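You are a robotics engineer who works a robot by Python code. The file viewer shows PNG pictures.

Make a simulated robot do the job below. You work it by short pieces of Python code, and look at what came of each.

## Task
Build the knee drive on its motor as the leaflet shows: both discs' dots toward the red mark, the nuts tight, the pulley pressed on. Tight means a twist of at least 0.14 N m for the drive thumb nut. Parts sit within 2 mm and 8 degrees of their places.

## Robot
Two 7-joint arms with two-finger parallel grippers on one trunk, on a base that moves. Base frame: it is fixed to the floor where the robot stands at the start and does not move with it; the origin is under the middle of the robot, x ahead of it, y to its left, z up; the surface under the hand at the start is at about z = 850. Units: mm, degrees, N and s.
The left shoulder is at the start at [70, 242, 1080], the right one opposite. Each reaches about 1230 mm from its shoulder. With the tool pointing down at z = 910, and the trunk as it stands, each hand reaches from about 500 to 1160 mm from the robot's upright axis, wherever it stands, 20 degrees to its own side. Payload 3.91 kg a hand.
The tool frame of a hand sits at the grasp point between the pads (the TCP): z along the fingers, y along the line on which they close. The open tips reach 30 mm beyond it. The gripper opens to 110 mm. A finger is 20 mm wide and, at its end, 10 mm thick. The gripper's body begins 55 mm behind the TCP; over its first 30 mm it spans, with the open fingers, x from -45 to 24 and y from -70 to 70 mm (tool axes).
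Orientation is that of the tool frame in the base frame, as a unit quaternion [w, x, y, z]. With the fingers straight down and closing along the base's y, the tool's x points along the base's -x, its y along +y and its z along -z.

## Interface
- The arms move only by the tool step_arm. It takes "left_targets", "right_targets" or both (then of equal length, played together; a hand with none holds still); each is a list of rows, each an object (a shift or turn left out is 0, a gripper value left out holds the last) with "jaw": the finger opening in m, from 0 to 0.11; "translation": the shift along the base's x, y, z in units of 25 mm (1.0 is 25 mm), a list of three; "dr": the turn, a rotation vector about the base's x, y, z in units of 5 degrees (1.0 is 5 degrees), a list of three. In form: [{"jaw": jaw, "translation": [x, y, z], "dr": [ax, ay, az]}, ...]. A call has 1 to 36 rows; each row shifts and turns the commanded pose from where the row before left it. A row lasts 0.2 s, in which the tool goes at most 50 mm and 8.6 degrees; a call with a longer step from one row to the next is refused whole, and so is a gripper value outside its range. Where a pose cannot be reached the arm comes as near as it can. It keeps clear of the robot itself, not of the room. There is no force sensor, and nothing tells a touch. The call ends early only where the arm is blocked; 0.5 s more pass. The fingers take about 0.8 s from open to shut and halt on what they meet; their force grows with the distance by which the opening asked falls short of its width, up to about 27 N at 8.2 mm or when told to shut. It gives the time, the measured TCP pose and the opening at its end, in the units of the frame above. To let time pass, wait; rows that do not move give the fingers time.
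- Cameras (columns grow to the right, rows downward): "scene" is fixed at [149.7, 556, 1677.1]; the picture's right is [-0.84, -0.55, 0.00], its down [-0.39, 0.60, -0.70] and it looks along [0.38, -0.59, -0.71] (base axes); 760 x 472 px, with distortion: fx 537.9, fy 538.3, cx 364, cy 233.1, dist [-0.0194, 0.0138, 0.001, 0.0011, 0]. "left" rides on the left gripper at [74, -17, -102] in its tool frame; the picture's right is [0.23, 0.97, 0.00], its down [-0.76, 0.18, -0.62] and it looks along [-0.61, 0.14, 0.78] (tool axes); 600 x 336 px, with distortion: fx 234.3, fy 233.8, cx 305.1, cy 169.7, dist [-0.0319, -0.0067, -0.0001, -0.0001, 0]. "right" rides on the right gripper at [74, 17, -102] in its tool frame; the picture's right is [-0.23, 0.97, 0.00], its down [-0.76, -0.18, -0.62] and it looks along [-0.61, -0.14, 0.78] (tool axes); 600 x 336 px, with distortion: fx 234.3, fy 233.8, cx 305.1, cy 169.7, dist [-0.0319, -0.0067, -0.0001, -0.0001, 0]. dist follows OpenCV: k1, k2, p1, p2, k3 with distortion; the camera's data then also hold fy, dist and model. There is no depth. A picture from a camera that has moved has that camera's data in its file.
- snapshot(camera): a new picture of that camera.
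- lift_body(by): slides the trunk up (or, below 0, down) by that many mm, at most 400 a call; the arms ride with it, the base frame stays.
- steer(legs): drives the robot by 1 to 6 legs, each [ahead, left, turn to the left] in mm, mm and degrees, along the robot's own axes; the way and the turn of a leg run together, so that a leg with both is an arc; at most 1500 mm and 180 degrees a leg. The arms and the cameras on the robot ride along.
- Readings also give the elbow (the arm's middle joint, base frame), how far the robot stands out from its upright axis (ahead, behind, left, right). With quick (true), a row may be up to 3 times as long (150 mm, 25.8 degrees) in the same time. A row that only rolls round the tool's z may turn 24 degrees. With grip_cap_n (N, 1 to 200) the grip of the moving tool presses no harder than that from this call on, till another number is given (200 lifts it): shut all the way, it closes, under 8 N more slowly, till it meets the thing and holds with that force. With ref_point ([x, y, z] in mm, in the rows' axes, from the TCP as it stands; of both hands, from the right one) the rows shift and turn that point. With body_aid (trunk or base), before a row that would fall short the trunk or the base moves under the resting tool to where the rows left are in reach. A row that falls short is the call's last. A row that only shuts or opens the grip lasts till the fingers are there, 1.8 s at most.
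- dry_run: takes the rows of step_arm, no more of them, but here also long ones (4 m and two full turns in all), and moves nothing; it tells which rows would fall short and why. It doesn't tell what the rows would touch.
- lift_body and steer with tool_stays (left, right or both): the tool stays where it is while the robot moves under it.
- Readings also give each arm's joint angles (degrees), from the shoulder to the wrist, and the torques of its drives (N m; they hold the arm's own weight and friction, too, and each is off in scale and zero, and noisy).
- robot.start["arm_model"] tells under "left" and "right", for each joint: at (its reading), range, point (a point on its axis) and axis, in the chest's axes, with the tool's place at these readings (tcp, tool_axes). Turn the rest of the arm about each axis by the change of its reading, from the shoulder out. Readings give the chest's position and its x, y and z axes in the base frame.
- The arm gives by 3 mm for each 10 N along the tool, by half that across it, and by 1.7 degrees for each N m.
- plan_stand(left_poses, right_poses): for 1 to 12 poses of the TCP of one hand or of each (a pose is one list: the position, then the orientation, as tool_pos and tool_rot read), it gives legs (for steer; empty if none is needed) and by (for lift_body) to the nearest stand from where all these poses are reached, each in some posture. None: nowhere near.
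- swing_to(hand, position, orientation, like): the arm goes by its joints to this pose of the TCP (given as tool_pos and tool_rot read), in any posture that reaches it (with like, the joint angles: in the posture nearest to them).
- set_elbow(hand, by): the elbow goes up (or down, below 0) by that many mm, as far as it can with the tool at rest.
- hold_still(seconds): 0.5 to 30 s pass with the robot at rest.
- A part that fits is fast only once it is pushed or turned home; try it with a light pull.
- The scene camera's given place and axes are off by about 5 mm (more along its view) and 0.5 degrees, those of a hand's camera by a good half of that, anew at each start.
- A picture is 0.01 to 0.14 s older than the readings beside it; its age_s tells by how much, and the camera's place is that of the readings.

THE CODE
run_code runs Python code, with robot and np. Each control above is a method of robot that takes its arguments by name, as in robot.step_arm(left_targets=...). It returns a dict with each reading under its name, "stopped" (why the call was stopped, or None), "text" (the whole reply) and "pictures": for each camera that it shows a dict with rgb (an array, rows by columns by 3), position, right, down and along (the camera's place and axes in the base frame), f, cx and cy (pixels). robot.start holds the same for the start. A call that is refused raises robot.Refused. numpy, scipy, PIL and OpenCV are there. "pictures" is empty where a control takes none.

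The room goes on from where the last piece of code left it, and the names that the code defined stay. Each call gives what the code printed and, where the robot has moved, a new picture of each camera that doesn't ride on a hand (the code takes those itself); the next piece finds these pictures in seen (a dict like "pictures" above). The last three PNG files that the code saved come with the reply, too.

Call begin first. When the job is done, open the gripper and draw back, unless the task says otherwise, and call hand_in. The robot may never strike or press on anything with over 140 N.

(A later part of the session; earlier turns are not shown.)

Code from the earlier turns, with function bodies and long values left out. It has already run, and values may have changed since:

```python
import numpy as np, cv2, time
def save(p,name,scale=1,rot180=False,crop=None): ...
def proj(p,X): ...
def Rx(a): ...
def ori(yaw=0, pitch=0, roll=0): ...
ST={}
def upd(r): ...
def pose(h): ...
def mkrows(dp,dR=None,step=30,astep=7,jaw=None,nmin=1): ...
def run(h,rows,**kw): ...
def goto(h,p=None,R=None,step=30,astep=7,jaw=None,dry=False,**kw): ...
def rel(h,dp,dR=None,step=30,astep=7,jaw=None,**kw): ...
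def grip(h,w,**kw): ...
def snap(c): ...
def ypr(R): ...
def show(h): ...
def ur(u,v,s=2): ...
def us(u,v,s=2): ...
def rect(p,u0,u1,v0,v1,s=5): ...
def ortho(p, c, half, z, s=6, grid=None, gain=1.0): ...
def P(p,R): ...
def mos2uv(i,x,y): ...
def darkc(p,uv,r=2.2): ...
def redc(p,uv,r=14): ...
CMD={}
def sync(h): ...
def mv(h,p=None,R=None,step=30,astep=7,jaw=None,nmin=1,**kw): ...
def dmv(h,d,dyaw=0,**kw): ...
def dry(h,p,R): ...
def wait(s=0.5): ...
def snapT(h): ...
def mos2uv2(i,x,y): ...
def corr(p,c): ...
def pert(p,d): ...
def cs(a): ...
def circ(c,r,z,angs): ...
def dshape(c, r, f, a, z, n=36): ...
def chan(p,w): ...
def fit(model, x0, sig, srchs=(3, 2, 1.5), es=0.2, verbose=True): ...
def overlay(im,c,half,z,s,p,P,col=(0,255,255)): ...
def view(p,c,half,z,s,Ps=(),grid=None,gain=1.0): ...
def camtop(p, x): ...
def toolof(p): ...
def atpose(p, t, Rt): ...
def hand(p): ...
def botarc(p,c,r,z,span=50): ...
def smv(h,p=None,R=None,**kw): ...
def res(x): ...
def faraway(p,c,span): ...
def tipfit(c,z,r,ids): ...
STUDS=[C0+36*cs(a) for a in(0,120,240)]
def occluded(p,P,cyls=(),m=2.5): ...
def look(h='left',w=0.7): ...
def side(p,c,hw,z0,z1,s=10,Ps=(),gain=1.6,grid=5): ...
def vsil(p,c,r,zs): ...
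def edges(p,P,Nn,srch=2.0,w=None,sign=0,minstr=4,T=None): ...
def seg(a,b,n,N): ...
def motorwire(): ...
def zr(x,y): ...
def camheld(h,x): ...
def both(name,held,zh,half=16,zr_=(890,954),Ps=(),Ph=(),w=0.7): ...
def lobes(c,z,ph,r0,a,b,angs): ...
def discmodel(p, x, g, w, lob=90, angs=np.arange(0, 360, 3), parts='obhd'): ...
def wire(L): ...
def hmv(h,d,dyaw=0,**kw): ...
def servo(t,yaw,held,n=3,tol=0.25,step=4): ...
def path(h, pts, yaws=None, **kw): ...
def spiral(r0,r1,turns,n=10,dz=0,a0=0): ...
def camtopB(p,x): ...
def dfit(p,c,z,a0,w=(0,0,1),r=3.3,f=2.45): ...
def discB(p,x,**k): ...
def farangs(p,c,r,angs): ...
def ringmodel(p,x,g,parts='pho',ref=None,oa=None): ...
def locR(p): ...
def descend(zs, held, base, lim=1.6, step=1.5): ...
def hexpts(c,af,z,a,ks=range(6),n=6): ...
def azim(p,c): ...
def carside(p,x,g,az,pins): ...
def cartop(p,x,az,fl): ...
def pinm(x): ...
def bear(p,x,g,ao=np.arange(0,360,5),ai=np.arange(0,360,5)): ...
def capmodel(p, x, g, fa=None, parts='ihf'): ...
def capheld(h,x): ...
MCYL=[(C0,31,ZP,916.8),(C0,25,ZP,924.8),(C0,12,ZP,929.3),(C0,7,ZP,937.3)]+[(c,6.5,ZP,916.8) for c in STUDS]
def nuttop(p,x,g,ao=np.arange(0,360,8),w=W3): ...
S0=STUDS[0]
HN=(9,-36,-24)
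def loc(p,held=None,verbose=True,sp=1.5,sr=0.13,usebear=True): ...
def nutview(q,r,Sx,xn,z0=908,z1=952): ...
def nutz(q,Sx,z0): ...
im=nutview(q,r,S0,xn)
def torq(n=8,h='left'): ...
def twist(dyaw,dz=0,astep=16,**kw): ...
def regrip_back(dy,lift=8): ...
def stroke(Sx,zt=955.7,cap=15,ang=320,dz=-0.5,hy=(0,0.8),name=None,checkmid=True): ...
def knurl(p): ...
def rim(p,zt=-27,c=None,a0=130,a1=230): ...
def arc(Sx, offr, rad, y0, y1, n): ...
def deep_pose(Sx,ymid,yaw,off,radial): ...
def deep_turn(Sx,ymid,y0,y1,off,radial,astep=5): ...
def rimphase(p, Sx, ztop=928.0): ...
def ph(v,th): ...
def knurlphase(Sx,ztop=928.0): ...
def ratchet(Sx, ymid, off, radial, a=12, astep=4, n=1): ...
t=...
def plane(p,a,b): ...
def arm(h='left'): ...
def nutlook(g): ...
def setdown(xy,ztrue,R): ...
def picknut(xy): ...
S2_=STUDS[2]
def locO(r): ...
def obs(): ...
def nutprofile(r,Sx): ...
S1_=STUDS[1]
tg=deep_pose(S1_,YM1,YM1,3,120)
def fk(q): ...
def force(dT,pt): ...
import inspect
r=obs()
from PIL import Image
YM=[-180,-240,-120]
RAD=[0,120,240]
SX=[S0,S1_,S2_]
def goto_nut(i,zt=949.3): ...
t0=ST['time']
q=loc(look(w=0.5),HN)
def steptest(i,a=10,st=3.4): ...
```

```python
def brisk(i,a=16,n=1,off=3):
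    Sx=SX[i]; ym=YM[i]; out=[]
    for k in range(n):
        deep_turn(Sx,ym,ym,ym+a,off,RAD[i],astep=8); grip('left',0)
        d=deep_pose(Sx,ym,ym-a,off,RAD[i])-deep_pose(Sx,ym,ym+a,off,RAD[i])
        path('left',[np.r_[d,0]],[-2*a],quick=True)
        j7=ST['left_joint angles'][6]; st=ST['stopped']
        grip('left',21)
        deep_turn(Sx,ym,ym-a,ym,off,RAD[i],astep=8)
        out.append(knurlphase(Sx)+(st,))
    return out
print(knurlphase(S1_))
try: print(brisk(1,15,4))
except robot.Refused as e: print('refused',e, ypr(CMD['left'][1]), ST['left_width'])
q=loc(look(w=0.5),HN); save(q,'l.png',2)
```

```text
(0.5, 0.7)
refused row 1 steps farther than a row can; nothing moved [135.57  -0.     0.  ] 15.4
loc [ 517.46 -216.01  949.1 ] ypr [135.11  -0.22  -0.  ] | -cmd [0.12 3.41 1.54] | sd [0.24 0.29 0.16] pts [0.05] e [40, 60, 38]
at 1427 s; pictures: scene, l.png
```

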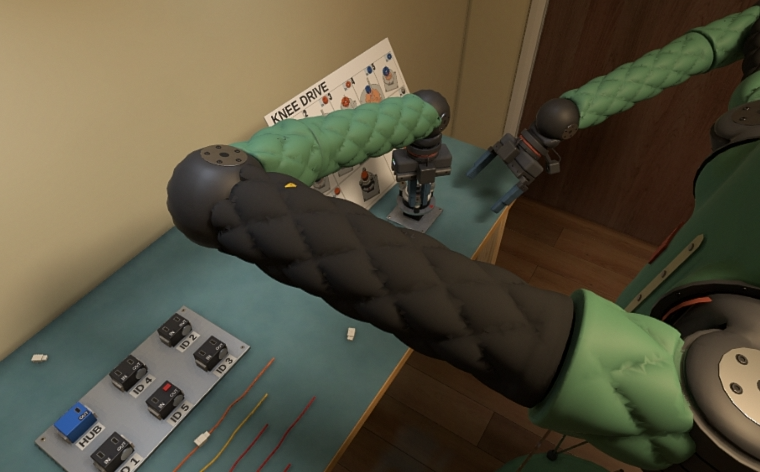

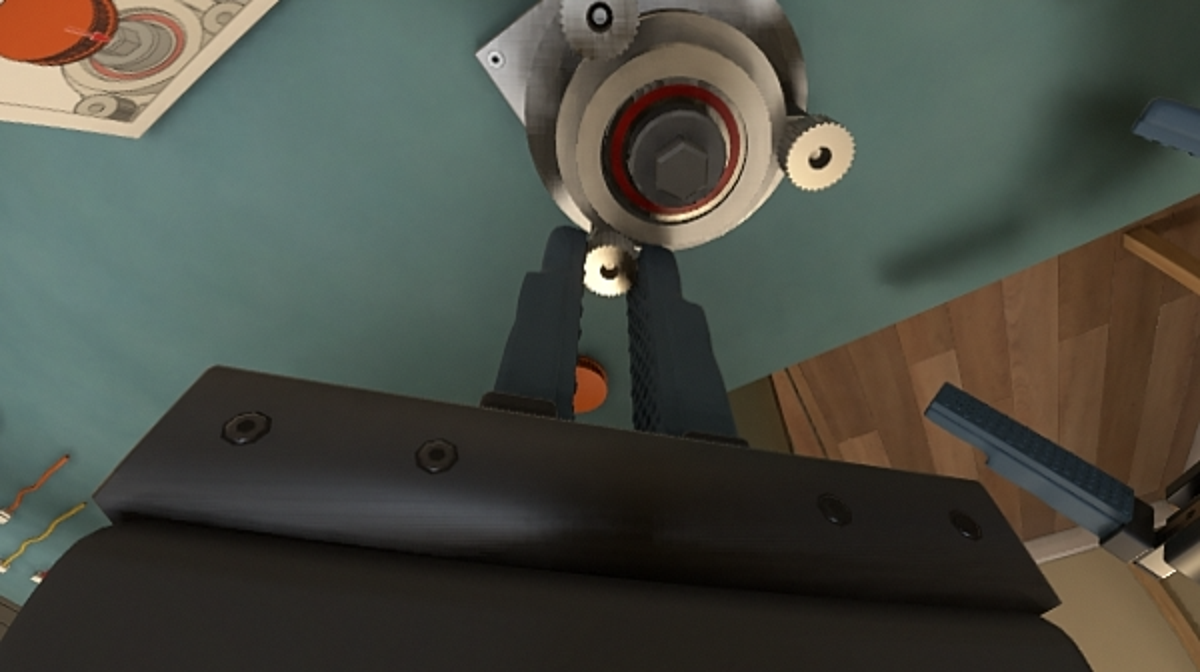

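```python
deep_turn(S1_,-240,-225,-255,3,120,astep=15); grip('left',21); deep_turn(S1_,-240,-255,-240,3,120,astep=8)
print(knurlphase(S1_))
print(brisk(1,12,6))
print(ST['left_joint angles'])
```

```text
(0.28, 1.1)
[(0.37, -1.4, None), (0.45, -1.8, None), (0.24, 0.2, None), (0.43, -1.2, None), (0.28, -2.3, None), (0.63, -2.1, None)]
[97.3, 10.3, -105.7, 108.2, 91.9, -74.3, -143.5]
at 1455 s; pictures: scene
```

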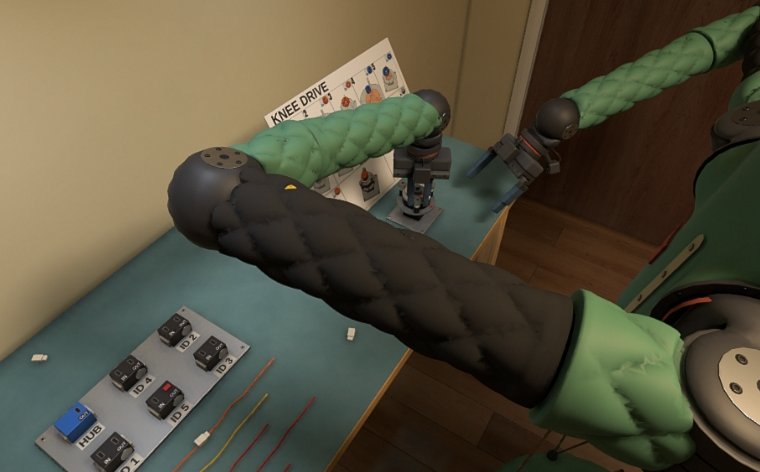

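```python
if not any(np.allclose(c[0],STUDS[1],atol=.2) and c[1]>8 for c in MCYL): MCYL.append((np.array(STUDS[1][:2]),8.4,916,928.2))
dmv('left',[0,0,32],step=8)
d=deep_pose(S0,-180,-180,3,0)-deep_pose(S1_,-240,-240,3,120)
dmv('left',np.r_[d,0],60,step=12)
print(ypr(CMD['left'][1]),ST['left_joint angles'],ST['left_elbow'])
q=goto_nut(0); save(q,'l.png',2)
print(knurlphase(S0))
```

```text
[-179.43   -0.      0.  ] [98.5, 7.1, -105.0, 98.9, 95.8, -74.9, -90.3] [527.5, 237.7, 1301.7]
loc [ 576.87 -248.99  964.69] ypr [179.89  -0.16  -0.  ] | -cmd [-0.59  4.09  1.7 ] | sd [0.53 0.58 0.38] pts [0.09, 0.21] e [19, 21]
loc [ 576.46 -249.73  964.  ] ypr [179.88  -0.21   0.02] | -cmd [-0.44  3.8   1.7 ] | sd [0.62 0.58 0.34] pts [0.04, 0.17] e [2, 18, 21]
loc [ 576.47 -249.75  963.98] ypr [179.87  -0.2    0.02] | -cmd [-0.28  3.49  1.69] | sd [0.61 0.57 0.34] pts [0.05, 0.15] e [2, 18, 21]
loc [ 575.54 -249.99  950.2 ] ypr [179.92  -0.2   -0.02] | -cmd [-1.21  3.25  2.58] | sd [0.59 0.53 0.31] pts [0.07, 0.08] e [8, 15, 19]
(0.67, 3.4)
at 1466 s; pictures: scene, l.png
```

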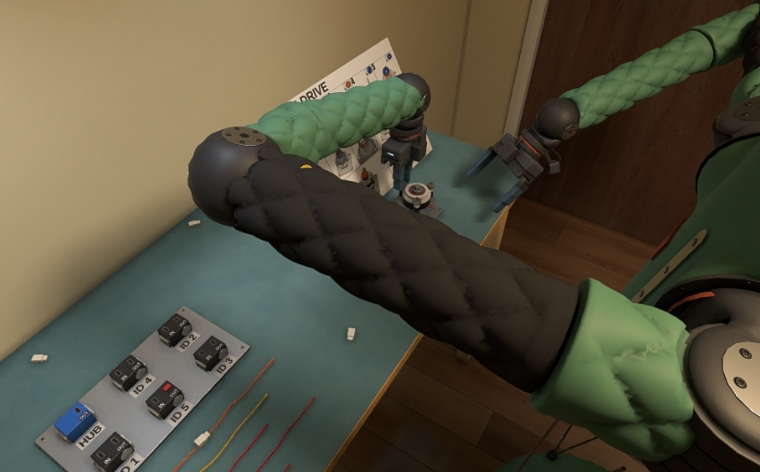

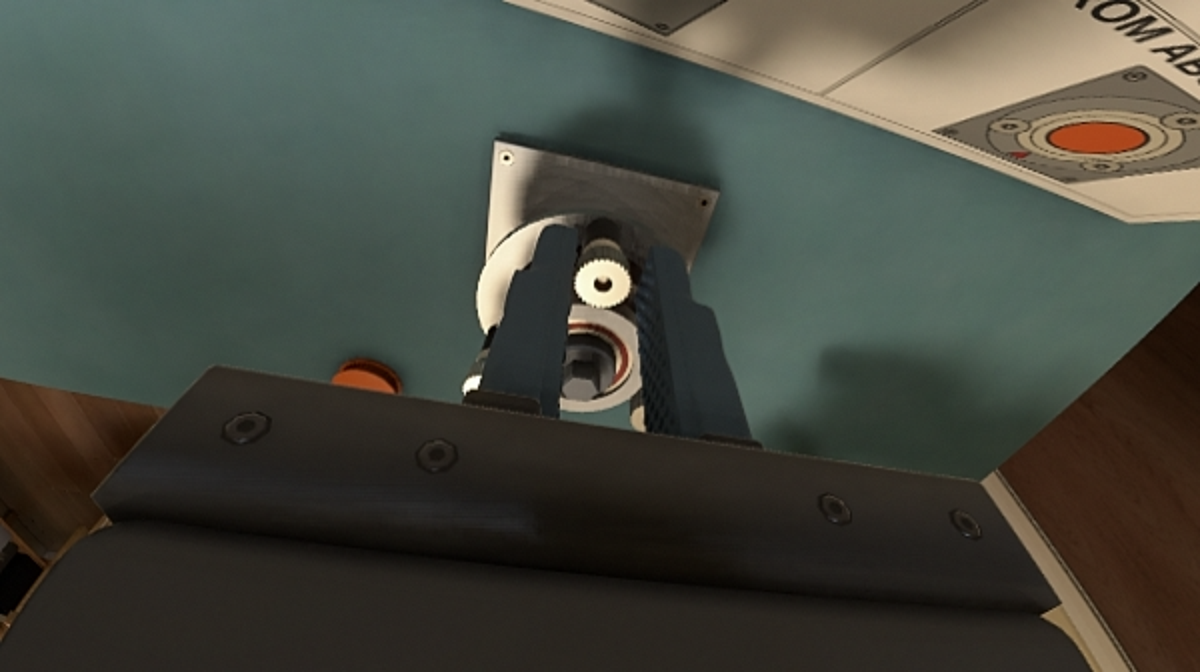

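```python
dmv('left',[0.4,0.2,-0.5])
steptest(0)
```

```text
[-170.0, -170.12, 0.7, 2.5, 15.9, -0.03]
[-173.3, -173.23, 0.67, 2.8, 15.9, -0.02]
[-176.7, -176.5, 0.53, 2.8, 15.9, 0.07]
[-180.0, 179.95, 0.68, 2.6, 15.8, -0.06]
[-183.3, 176.62, 0.66, 2.6, 15.7, 0.01]
[-186.7, 173.25, 0.7, 1.9, 15.1, 0.02]
[-190.0, 170.21, 0.72, 2.6, 15.1, -0.04]
[-190.0, 169.76, 0.71, 2.6, 21.3, -0.06]
[-180.0, -179.84, 0.71, 1.8, 21.3, -0.07]
at 1477 s; pictures: scene
```

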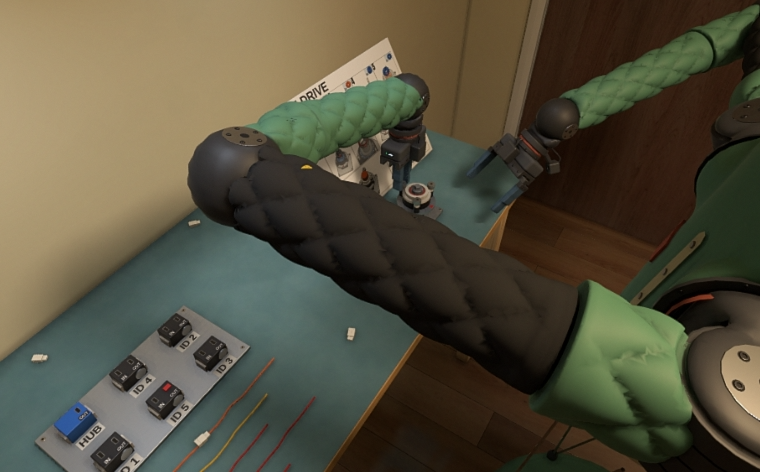

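```python
print(brisk(0,12,8))
print(ST['left_joint angles'])
q=loc(look(w=0.5),HN)
```

```text
[(0.62, 2.9, None), (0.69, 2.0, None), (0.64, 2.4, None), (0.66, 2.2, None), (0.63, 1.6, None), (0.67, 1.3, None), (0.62, 0.6, None), (0.61, 0.8, None)]
[96.6, 6.8, -105.8, 98.3, 94.2, -74.2, -90.4]
loc [ 575.74 -249.52  949.66] ypr [179.76  -0.04  -0.02] | -cmd [-1.41  3.52  2.55] | sd [0.54 0.48 0.3 ] pts [0.13, 0.09] e [4, 14, 21]
at 1512 s; pictures: scene
```

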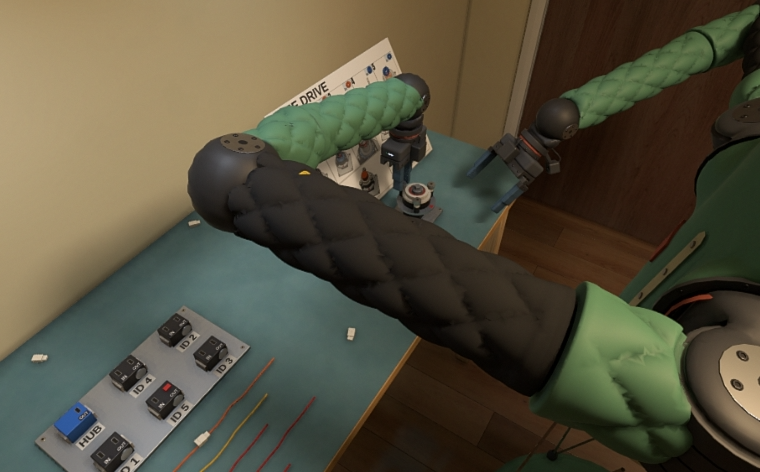

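```python
dmv('left',[0,0,32],step=8)
d=deep_pose(S2_,-120,-120,3,240)-deep_pose(S0,-180,-180,3,0)
print(ST['right_tool_pos'])
dmv('left',np.r_[d,0],60,step=12)
print(ypr(CMD['left'][1]),ST['left_joint angles'],ST['left_elbow'])
q=goto_nut(2); save(q,'l.png',2)
print(knurlphase(S2_))
```

```text
[410.8, -355.7, 925.6]
[-119.43   -0.      0.  ] [99.8, 3.1, -105.8, 102.0, 96.3, -73.2, -23.3] [527.2, 198.9, 1318.1]
loc [ 518.24 -284.12  964.6 ] ypr [-120.08    0.02   -0.35] | -cmd [0.11 2.17 2.09] | sd [0.26 0.27 0.24] pts [0.93, 0.08] e [56, 60, 41]
loc [ 517.83 -283.4   963.91] ypr [-120.04    0.06   -0.34] | -cmd [0.35 2.12 2.01] | sd [0.25 0.27 0.23] pts [0.94, 0.07] e [56, 60, 40]
loc [ 517.52 -283.07  949.61] ypr [-120.03    0.02   -0.44] | -cmd [0.04 2.45 2.32] | sd [0.29 0.27 0.21] pts [] e [38, 60, 38]
(0.59, -4.1)
at 1521 s; pictures: scene, l.png
```

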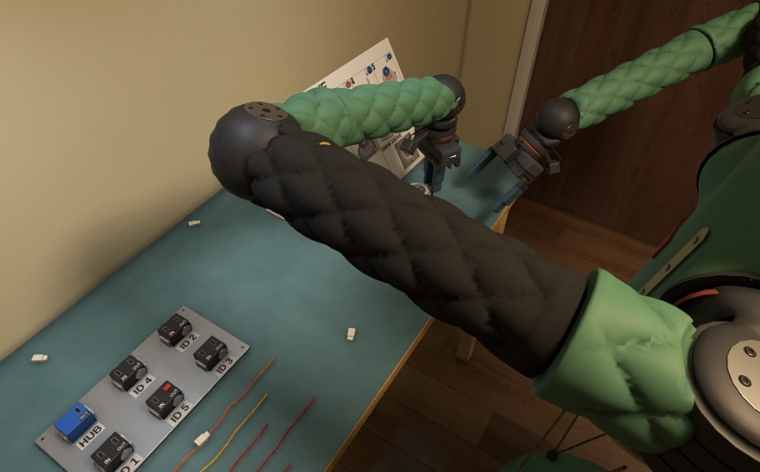

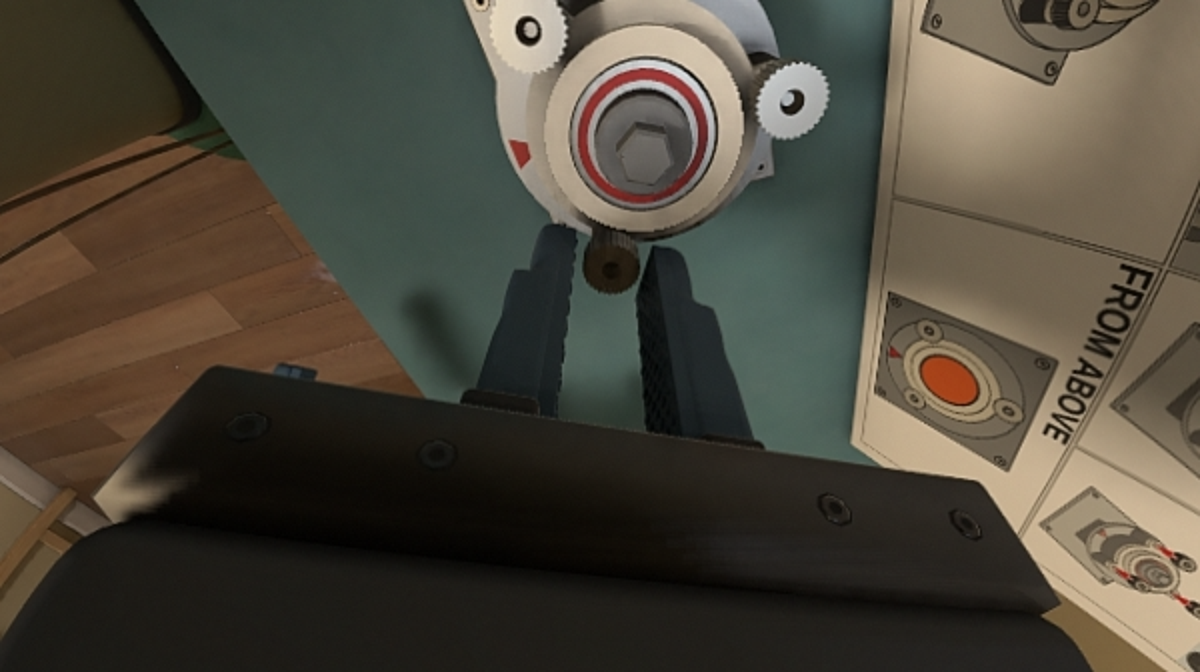

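```python
steptest(2)
print(brisk(2,12,8))
q=loc(look(w=0.5),HN)
```

```text
[-110.0, -109.94, 0.13, 4.2, 15.5, -0.08]
[-113.3, -113.01, 0.53, 5.2, 15.6, -0.08]
[-116.7, -116.44, 0.6, -5.6, 15.6, -0.17]
[-120.0, -119.91, 0.61, 6.0, 15.6, -0.07]
[-123.3, -123.25, 0.62, 5.3, 15.5, 0.01]
[-126.7, -126.59, 0.6, -5.9, 15.8, 0.05]
[-130.0, -129.99, 0.66, 5.9, 15.7, -0.01]
[-130.0, -129.99, 0.7, -4.4, 21.6, -0.07]
[-120.0, -119.95, 0.52, -4.9, 21.6, -0.05]
[(0.63, -4.6, None), (0.7, -5.8, None), (0.46, -4.4, None), (0.66, -5.8, None), (0.32, -5.3, None), (0.42, -4.9, None), (0.56, -5.4, None), (0.72, -4.9, None)]
loc [ 517.12 -283.41  950.04] ypr [-119.84   -0.03   -0.5 ] | -cmd [-0.36  2.11  2.75] | sd [0.28 0.3  0.23] pts [] e [36, 60, 38]
at 1567 s; pictures: scene
```

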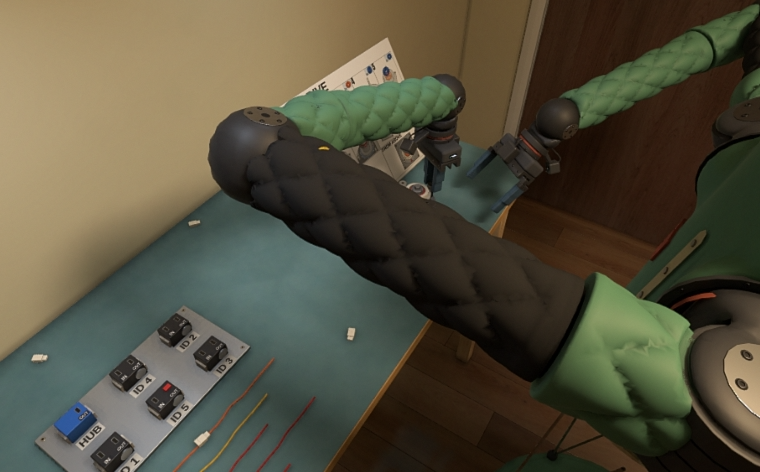

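```python
def sweep(i,a=20,st=2,off=3):
    Sx=SX[i]; ym=YM[i]; out=[]
    deep_turn(Sx,ym,ym,ym+a,off,RAD[i],astep=6); grip('left',0)
    y=ym+a; out.append((y,ST['left_width'],ST['left_joint torques'][6]))
    for y1 in np.linspace(ym+a,ym-a,int(round(2*a/st))+1)[1:]:
        deep_turn(Sx,ym,y,y1,off,RAD[i],astep=4); y=y1; out.append((y,ST['left_width'],ST['left_joint torques'][6]))
    q=look(w=0.5); grip('left',21)
    deep_turn(Sx,ym,y,ym,off,RAD[i],astep=6)
    return np.array(out),q
dmv('left',[-0.2,-0.6,-0.6])
print(knurlphase(S2_))
o,q=sweep(2); print(o.T); print(knurlphase(S2_)); save(q,'l.png',2)
```

```text
(0.58, -4.5)
[[-100.   -102.   -104.   -106.   -108.   -110.   -112.   -114.   -116.   -118.   -120.   -122.   -124.   -126.   -128.   -130.   -132.   -134.   -136.
  -138.   -140.  ]
 [  15.5    15.5    15.5    15.5    15.7    15.7    15.6    15.7    15.7    15.7    15.7    15.7    15.7    15.6    15.6    15.9    15.5    15.5    15.5
    15.4    15.4 ]
 [  -0.07   -0.1    -0.17   -0.1     0.09   -0.15   -0.07    0.05    0.1    -0.05   -0.27    0.06   -0.03   -0.15    0.15    0.27    0.21    0.09    0.14
     0.15   -0.01]]
(0.61, 4.7)
at 1582 s; pictures: scene, l.png
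```

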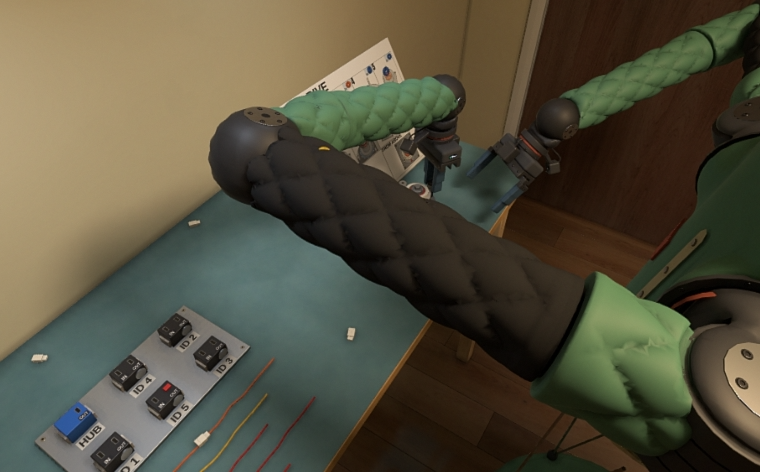

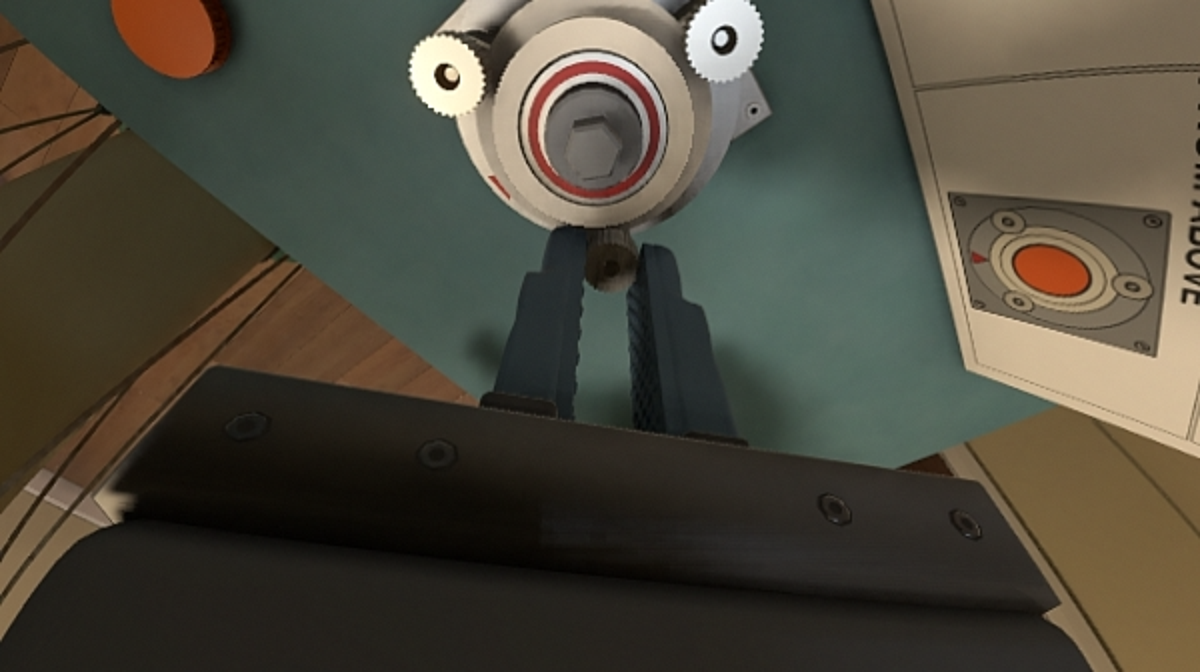

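```python
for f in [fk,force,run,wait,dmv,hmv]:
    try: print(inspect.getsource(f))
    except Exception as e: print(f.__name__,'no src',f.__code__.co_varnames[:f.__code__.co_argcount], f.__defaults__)
print(torq(6))
print(ST['left_joint angles'],ST['left_tool_pos'],CMD['left'][0])
```

```text
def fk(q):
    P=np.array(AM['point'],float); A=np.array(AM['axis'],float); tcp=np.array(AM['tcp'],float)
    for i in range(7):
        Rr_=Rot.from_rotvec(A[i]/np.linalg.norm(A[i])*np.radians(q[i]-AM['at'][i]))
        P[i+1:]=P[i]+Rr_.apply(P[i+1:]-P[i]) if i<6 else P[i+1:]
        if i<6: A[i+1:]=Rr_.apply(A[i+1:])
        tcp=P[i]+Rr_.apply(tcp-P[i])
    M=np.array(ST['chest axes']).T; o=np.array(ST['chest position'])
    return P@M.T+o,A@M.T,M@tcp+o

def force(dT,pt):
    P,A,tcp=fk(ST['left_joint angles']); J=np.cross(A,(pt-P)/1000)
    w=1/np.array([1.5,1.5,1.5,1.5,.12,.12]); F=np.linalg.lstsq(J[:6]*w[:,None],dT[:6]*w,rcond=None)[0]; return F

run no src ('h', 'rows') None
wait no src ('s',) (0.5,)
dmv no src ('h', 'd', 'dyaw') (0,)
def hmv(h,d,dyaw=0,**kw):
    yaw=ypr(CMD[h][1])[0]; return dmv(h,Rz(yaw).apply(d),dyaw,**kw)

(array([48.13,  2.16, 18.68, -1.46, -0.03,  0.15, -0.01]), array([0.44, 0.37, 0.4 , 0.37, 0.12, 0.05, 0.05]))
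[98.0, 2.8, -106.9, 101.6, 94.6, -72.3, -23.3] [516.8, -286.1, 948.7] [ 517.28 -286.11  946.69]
at 1585 s; pictures: scene
```

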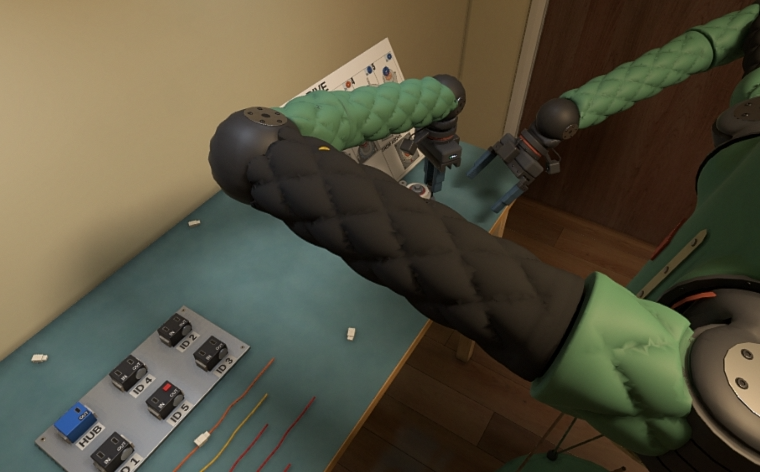

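```python
u=np.r_[cs(240),0]
dmv('left',-2*u); T0=torq(6)[0]
q=loc(look(w=0),HN); off0=toolof(q)[0]-CMD['left'][0]; enc0=np.array(ST['left_tool_pos'])-CMD['left'][0]; t00=toolof(q)[0]
PT=np.r_[S2_,924]
grip('left',0)
def rec(tag):
    T=np.array(ST['left_joint torques']); tm=ST['time']; enc=(np.array(ST['left_tool_pos'])-CMD['left'][0]-enc0)@u; w=ST['left_width']
    q=loc(look(w=0),HN,verbose=False); t,Rt=toolof(q)
    P,A,tcp=fk(ST['left_joint angles']); J=np.cross(A,(PT-P)/1000)@u
    tip=t+Rt.apply([0,0,25])
    print(tag,tm,'w',w,'give %.1f enc %.1f tipmove %.1f'%((t-CMD['left'][0]-off0)@u,enc,(tip-t00)@u),'F',np.round(force(T-T0,PT)@u,1),'perjoint',np.round((T-T0)/J,0)[:6])
    return J
print('J',rec('grip'))
path('left',[5*u,10*u]); rec('out')
for k in range(5): wait(0.5); rec('wait')
path('left',[-5*u,-10*u,-13*u]); rec('in')
for k in range(5): wait(0.5); rec('wait')
dmv('left',3*u); rec('back'); grip('left',21); rec('open'); dmv('left',2*u)
```

```text
loc [ 518.2  -282.32  949.47] ypr [-120.04    0.06   -0.53] | -cmd [-0.08  2.06  2.78] | sd [0.29 0.3  0.22] pts [] e [32, 60, 39]
grip 1588.7 w 15.7 give 0.3 enc 0.3 tipmove 0.3 F -2.2 perjoint [-4. -4. -2. -3. -0. -2.]
J [-0.15 -0.65  0.35  0.23  0.08  0.2  -0.  ]
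out 1589.6 w 16.0 give -5.6 enc -5.9 tipmove 4.1 F 14.9 perjoint [22. 14. 17. 18. 18. 14.]
wait 1590.1 w 16.0 give -4.9 enc -5.5 tipmove 4.8 F 14.7 perjoint [17. 14. 14. 16. 15. 15.]
wait 1590.6 w 16.0 give -4.9 enc -5.5 tipmove 4.8 F 14.5 perjoint [21. 14. 14. 15. 15. 14.]
wait 1591.1 w 16.0 give -4.9 enc -5.4 tipmove 4.8 F 13.8 perjoint [13. 15. 14. 15. 14. 14.]
wait 1591.6 w 16.0 give -4.8 enc -5.3 tipmove 4.9 F 14.3 perjoint [15. 13. 12. 16. 17. 14.]
wait 1592.1 w 16.0 give -4.8 enc -5.3 tipmove 4.9 F 14.9 perjoint [13. 14. 13. 12. 14. 15.]
in 1593.2 w 16.2 give 4.9 enc 4.4 tipmove 2.3 F -14.8 perjoint [ -9. -14. -15.  -7.  -6. -17.]
wait 1593.7 w 15.9 give 4.2 enc 3.8 tipmove 1.7 F -14.4 perjoint [-20. -15. -16.  -4.  -5. -16.]
wait 1594.2 w 15.9 give 4.1 enc 2.9 tipmove 1.6 F -14.6 perjoint [-11. -15. -15.  -5.  -4. -17.]
wait 1594.7 w 15.9 give 4.1 enc 2.9 tipmove 1.6 F -14.0 perjoint [-16. -15. -15.  -7.  -5. -15.]
wait 1595.2 w 15.9 give 4.1 enc 2.9 tipmove 1.5 F -14.5 perjoint [-16. -14. -16.  -6.  -3. -17.]
wait 1595.7 w 15.9 give 4.1 enc 2.8 tipmove 1.5 F -14.4 perjoint [-17. -13. -14.  -4.  -3. -17.]
back 1596.2 w 15.9 give 1.1 enc -0.1 tipmove 1.5 F -8.3 perjoint [  3.  -7. -13.  -1.   5. -11.]
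open 1597.1 w 20.9 give -0.0 enc -0.6 tipmove -0.1 F 0.2 perjoint [ 1. -1.  2.  0.  2. -0.]
at 1598 s; pictures: scene
```

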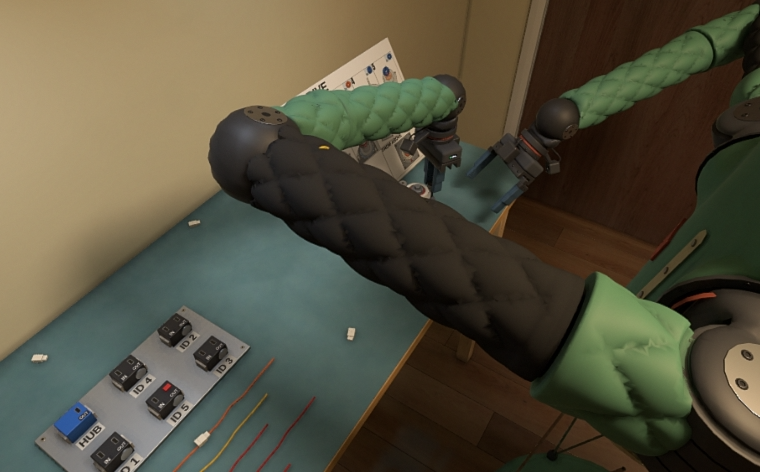

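```python
v=np.r_[cs(330),0]
T0=torq(5)[0]
q=loc(look(w=0),HN); off0=toolof(q)[0]-CMD['left'][0]; enc0=np.array(ST['left_tool_pos'])-CMD['left'][0]; t00=toolof(q)[0]
def rec(tag,u):
    T=np.array(ST['left_joint torques']); tm=ST['time']; enc=(np.array(ST['left_tool_pos'])-CMD['left'][0]-enc0)@u; w=ST['left_width']
    q=loc(look(w=0),HN,verbose=False); t,Rt=toolof(q)
    P,A,tcp=fk(ST['left_joint angles']); J=np.cross(A,(PT-P)/1000)@u
    tip=t+Rt.apply([0,0,25])
    print(tag,tm,'w',w,'give %.1f enc %.1f tipmove %.1f'%((t-CMD['left'][0]-off0)@u,enc,(tip-t00)@u),'F',np.round(force(T-T0,PT)@u,1),'perjoint',np.round((T-T0)/J,0)[:6],'ypr',ypr(Rt))
    return J,force(T-T0,PT)@u
grip('left',0,grip_cap_n=200); print(rec('grip',v)[0]); tot=0
for k in range(7):
    dmv('left',2*v); tot+=2; J,F=rec('push %d'%tot,v)
    if abs(F)>36 or ST['left_width']>18.5: break
dmv('left',-tot*v,step=4); rec('back',v); grip('left',21)
```

```text
loc [ 516.51 -283.55  949.38] ypr [-119.87    0.     -0.38] | -cmd [-0.77  2.56  2.69] | sd [0.3  0.26 0.21] pts [] e [34, 60, 39]
grip 1600.7 w 16.0 give 1.2 enc -0.6 tipmove 1.0 F -1.5 perjoint [-1. -2. -1. -3. -2. -0.] ypr [-119.88   -0.05   -0.45]
[ 0.26  0.17  0.14 -0.51 -0.19  0.09 -0.01]
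push 2 1601.1 w 16.0 give -0.8 enc -2.5 tipmove 1.0 F 3.4 perjoint [-1. -0. 13.  5.  2.  8.] ypr [-119.88   -0.05   -0.44]
dev left [-4.15  3.51  2.81] 0.8065791109071464 time: 1601.4
push 4 1601.4 w 16.0 give -2.8 enc -4.5 tipmove 0.9 F 8.9 perjoint [10.  4. 15. 10.  9.  8.] ypr [-120.05   -0.09   -0.53]
dev left [-5.68  4.41  2.71] 0.9873780118221757 time: 1601.8
push 6 1601.8 w 16.1 give -4.6 enc -6.3 tipmove 1.0 F 15.2 perjoint [12.  6. 30. 17. 15. 18.] ypr [-120.01   -0.09   -0.92]
dev left [-7.21  5.21  2.71] 1.4659228415614158 time: 1602.2
push 8 1602.2 w 16.1 give -6.4 enc -8.0 tipmove 1.0 F 23.1 perjoint [19. 12. 36. 25. 22. 26.] ypr [-120.08   -0.1    -1.27]
dev left [-7.64  6.31  1.81] 1.62957574213721 time: 1602.6
push 10 1602.6 w 16.1 give -8.2 enc -8.9 tipmove 1.1 F 25.7 perjoint [28. 25. 28. 30. 25. 28.] ypr [-120.03   -0.14   -1.62]
dev left [-9.17  7.21  1.81] 1.857673425484812 time: 1603.0
push 12 1603.0 w 16.1 give -10.1 enc -10.7 tipmove 1.1 F 33.1 perjoint [32. 18. 43. 33. 31. 43.] ypr [-120.04   -0.16   -1.88]
dev left [-10.81   8.11   1.71] 2.2836938661223813 time: 1603.4
push 14 1603.4 w 16.2 give -11.8 enc -12.6 tipmove 1.2 F 40.0 perjoint [36. 19. 56. 42. 37. 53.] ypr [-120.01   -0.16   -2.29]
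back 1604.4 w 16.0 give 1.4 enc 0.6 tipmove 1.0 F 0.2 perjoint [ 2.  6. -8.  4.  1. -5.] ypr [-119.97   -0.08   -0.88]
at 1606 s; pictures: scene
```

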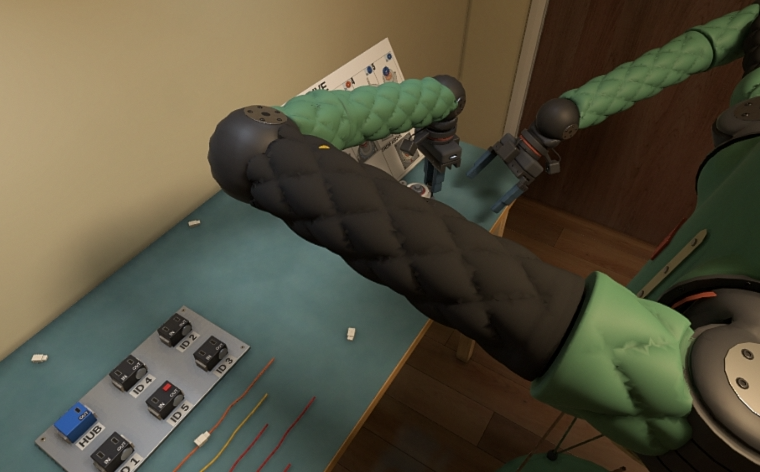

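```python
dmv('left',0.8*v)
T0=torq(5)[0]
q=loc(look(w=0),HN); off0=toolof(q)[0]-CMD['left'][0]; enc0=np.array(ST['left_tool_pos'])-CMD['left'][0]; t00=toolof(q)[0]
grip('left',0,grip_cap_n=10); wait(0.5); print(rec('grip',v)[0]); tot=0
for k in range(9):
    dmv('left',1.5*v); tot+=1.5; J,F=rec('push %.1f'%tot,v)
    if abs(F)>33 or ST['left_width']>20: break
wait(1); rec('wait',v)
dmv('left',-tot*v,step=3); rec('back',v); grip('left',21,grip_cap_n=200)
```

```text
loc [ 517.25 -283.44  949.12] ypr [-119.98    0.18   -0.31] | -cmd [-0.73  3.08  2.43] | sd [0.3  0.26 0.2 ] pts [] e [34, 60, 38]
grip 1610.3 w 16.1 give 0.5 enc 0.1 tipmove 0.4 F 0.5 perjoint [ 6.  3.  8.  2.  1. -3.] ypr [-119.96   -0.05   -0.31]
[ 0.26  0.17  0.14 -0.51 -0.19  0.09 -0.01]
push 1.5 1610.6 w 16.1 give -0.9 enc -1.2 tipmove 0.4 F 5.6 perjoint [ 7.  2. 16.  5.  5.  9.] ypr [-120.03   -0.07   -0.49]
dev left [-2.77  3.21  1.71] 0.889427973178622 time: 1611.0
push 3.0 1611.0 w 16.1 give -2.3 enc -2.6 tipmove 0.4 F 9.7 perjoint [13.  8. 22. 11. 10. 10.] ypr [-120.01   -0.11   -0.62]
dev left [-3.97  3.86  1.71] 1.0825320749345921 time: 1611.3
push 4.5 1611.3 w 16.1 give -3.6 enc -4.0 tipmove 0.5 F 12.6 perjoint [14. 10. 26. 13. 12. 17.] ypr [-120.06   -0.11   -0.89]
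dev left [-5.07  4.51  1.61] 1.2785647739415975 time: 1611.6
push 6.0 1611.6 w 17.0 give -4.9 enc -5.3 tipmove 0.6 F 16.3 perjoint [19. 11. 21. 17. 16. 18.] ypr [-120.11   -0.09   -1.21]
dev left [-6.27  5.26  2.51] 1.5688484484914569 time: 1612.1
push 7.5 1612.1 w 17.7 give -5.8 enc -6.7 tipmove 1.1 F 21.0 perjoint [21.  4. 39. 21. 19. 29.] ypr [-120.12   -0.19   -1.38]
dev left [-5.97  4.71  1.81] 1.626821396257262 time: 1614.5
push 9.0 1614.5 w 21.3 give -5.4 enc -6.2 tipmove 3.0 F 20.0 perjoint [23. 11. 24. 21. 18. 27.] ypr [-120.25   -0.18   -1.43]
wait 1616.5 w 21.3 give -5.4 enc -6.2 tipmove 3.0 F 20.5 perjoint [20.  9. 28. 20. 19. 27.] ypr [-120.24   -0.19   -1.38]
back 1618.7 w 16.1 give 0.6 enc 1.1 tipmove 0.4 F 1.9 perjoint [ 7. -2. 11. -1.  1.  5.] ypr [-119.86    0.18   -0.37]
at 1620 s; pictures: scene
```

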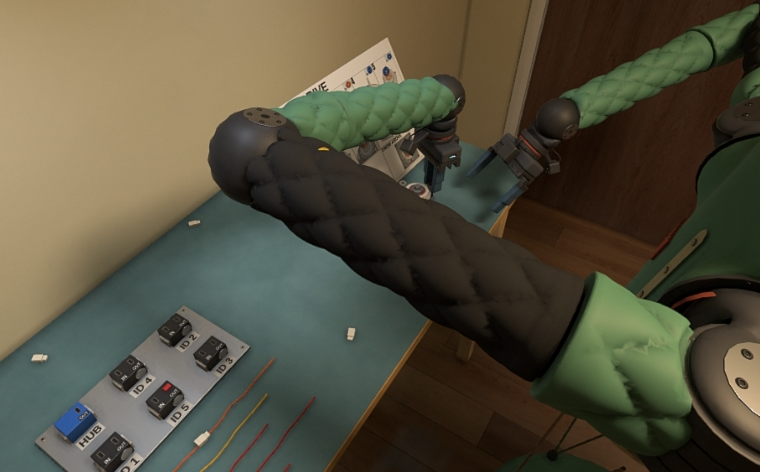

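```python
q=loc(look(w=0.3),HN); t=toolof(q)[0]
tg=deep_pose(S2_,-120,-120,7,240)
dmv('left',[tg[0]-t[0],tg[1]-t[1],0],step=3); q=servo(np.r_[tg,949.2],-120,HN,n=2,tol=0.3)
save(q,'l.png',4,False,(220,60,400,200))
r=obs(); im=side(r,S2_,45,885,965,10,[],1.6)
print(type(im), getattr(im,'shape',None))
Image.fromarray(np.asarray(im).astype('uint8')).save('r.png')
```

```text
Traceback (most recent call last):
  File "code136", line 1, in <module>
    q=loc(look(w=0.3),HN); t=toolof(q)[0]
          ~~~~^^^^^^^
Refused: 0.3 is not a number from 0.5 to 30
at 1620 s; pictures: none, as the robot has not moved
```

```python
q=loc(look(w=0.5),HN); t=toolof(q)[0]
tg=deep_pose(S2_,-120,-120,7,240)
dmv('left',[tg[0]-t[0],tg[1]-t[1],0],step=3); q=servo(np.r_[tg,949.2],-120,HN,n=2,tol=0.3)
def crop(p,name,box,s,gain=1.0):
    a=np.clip(p['rgb'].astype(float)*gain,0,255).astype('uint8'); im=Image.fromarray(a).crop(box); im.resize((im.width*s,im.height*s),Image.BICUBIC).save(name)
crop(q,'l.png',(220,60,400,230),6,1.5)
r=obs(); uv=proj(r,np.r_[S2_,930]); print(uv)
a=np.clip(r['rgb'].astype(float)*2,0,255).astype('uint8'); Image.fromarray(a).crop((int(uv[0])-80,int(uv[1])-70,int(uv[0])+80,int(uv[1])+50)).rotate(180).resize((1120,840),Image.BICUBIC).save('r.png')
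```

```text
loc [ 517.45 -283.89  948.74] ypr [-119.85    0.15   -0.39] | -cmd [-0.52  2.62  2.05] | sd [0.29 0.26 0.21] pts [] e [35, 60, 38]
loc [ 515.71 -286.7   948.86] ypr [-119.75    0.17   -0.46] | -cmd [-0.41  2.73  2.17] | sd [0.3  0.26 0.22] pts [] e [38, 60, 39]
[292.02 190.22]
at 1622 s; pictures: scene, l.png, r.png
```

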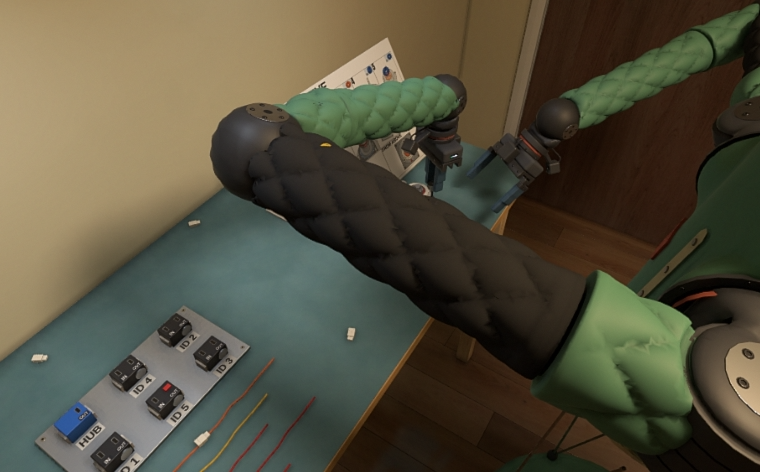

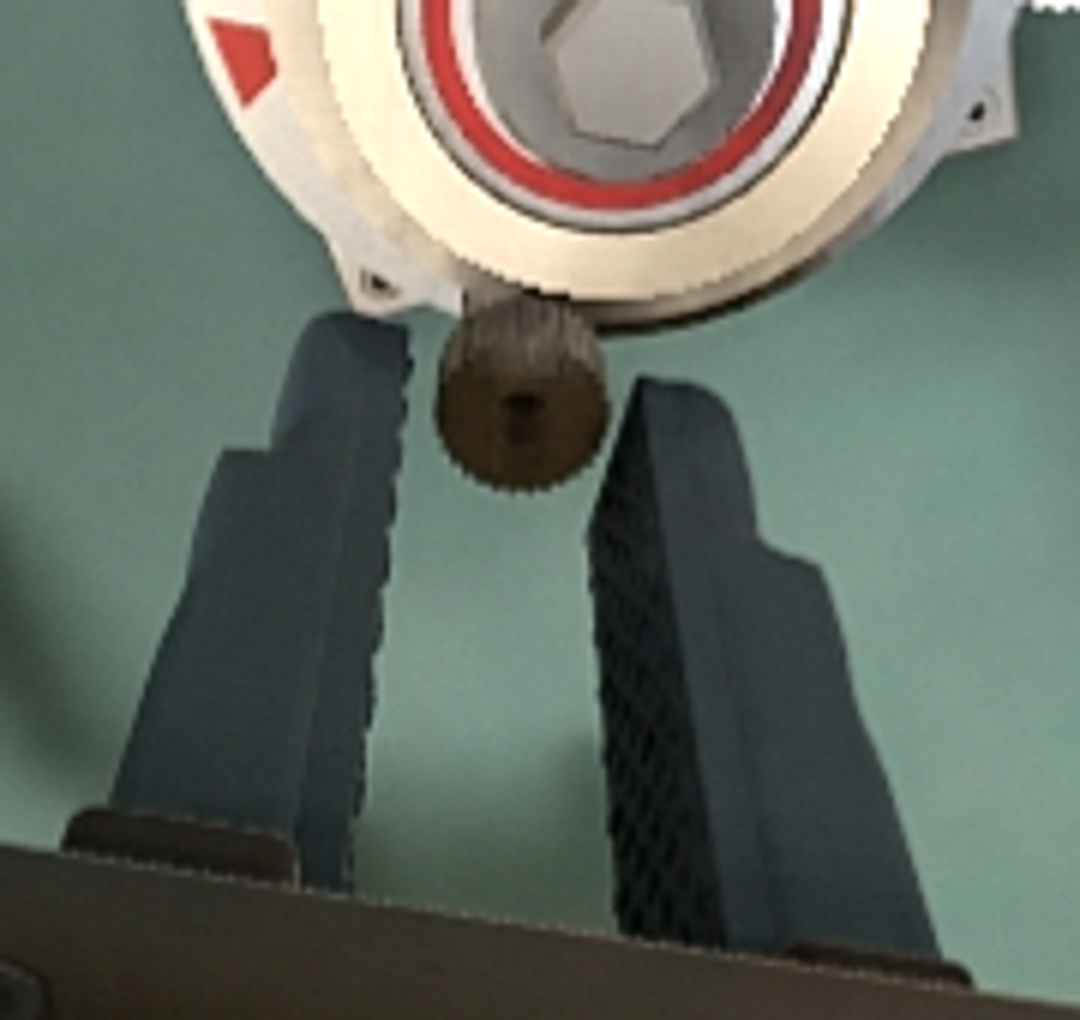

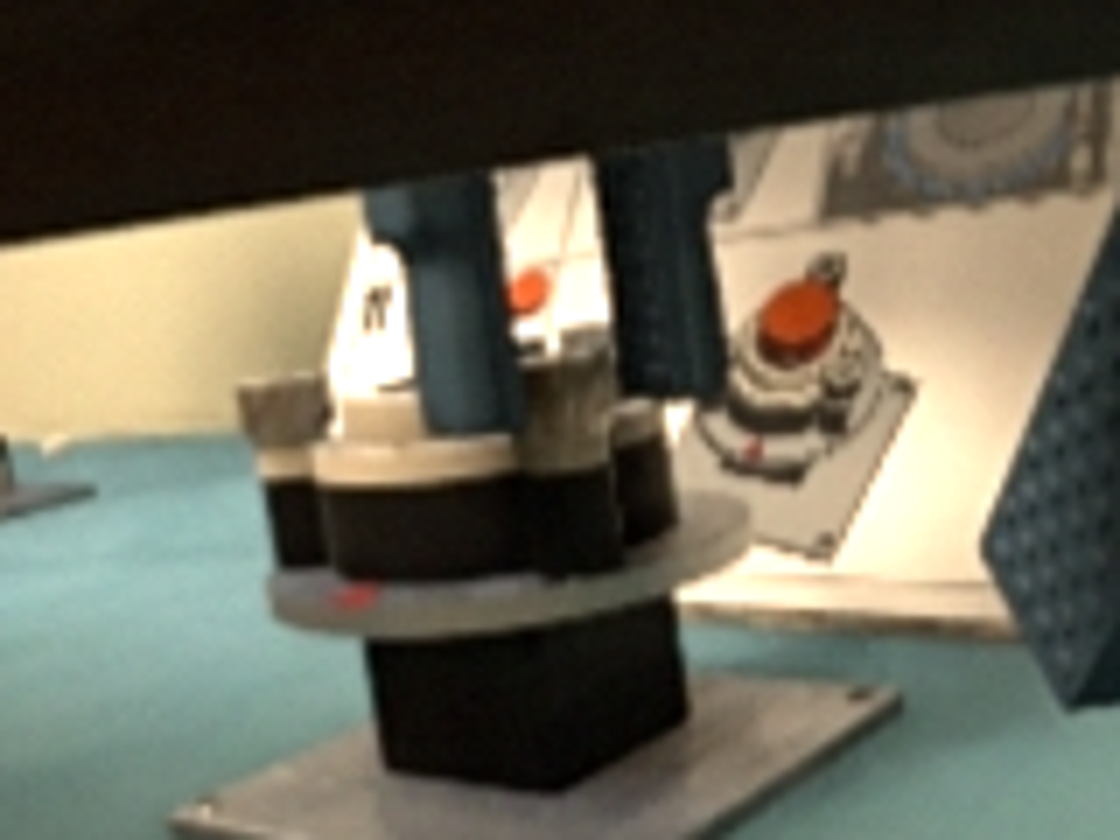

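```python
base=toolof(q)[0][2]-CMD['left'][0][2]
ok,q=descend([946,944,941,938,935],HN,base,lim=1.3,step=2)
print(ok); crop(q,'l.png',(220,60,400,230),6,1.5)
def obscrop(X,name='r.png',g=2):
    r=obs(); uv=proj(r,X); a=np.clip(r['rgb'].astype(float)*g,0,255).astype('uint8'); Image.fromarray(a).crop((int(uv[0])-80,int(uv[1])-70,int(uv[0])+80,int(uv[1])+50)).rotate(180).resize((1120,840),Image.BICUBIC).save(name); return r
r=obscrop(np.r_[S2_,930])
```

```text
loc [ 515.62 -287.37  946.07] ypr [-119.86    0.14   -0.38] | -cmd [-0.5   2.06  2.23] | sd [0.28 0.24 0.2 ] pts [1.24] e [35, 60, 39]
loc [ 515.65 -286.73  944.53] ypr [-119.79    0.16   -0.44] | -cmd [-0.47  2.69  2.7 ] | sd [0.27 0.25 0.2 ] pts [] e [38, 60, 39]
loc [ 515.72 -286.75  941.3 ] ypr [-119.87    0.15   -0.46] | -cmd [-0.4   2.68  2.47] | sd [0.27 0.23 0.19] pts [] e [35, 60, 38]
loc [ 515.4  -286.83  938.05] ypr [-119.84    0.15   -0.48] | -cmd [-0.72  2.6   2.21] | sd [0.25 0.23 0.19] pts [] e [28, 60, 38]
loc [ 515.94 -287.09  934.91] ypr [-119.86    0.14   -0.47] | -cmd [-0.18  2.34  2.08] | sd [0.24 0.22 0.18] pts [] e [29, 60, 38]
True
at 1629 s; pictures: scene, l.png, r.png
```

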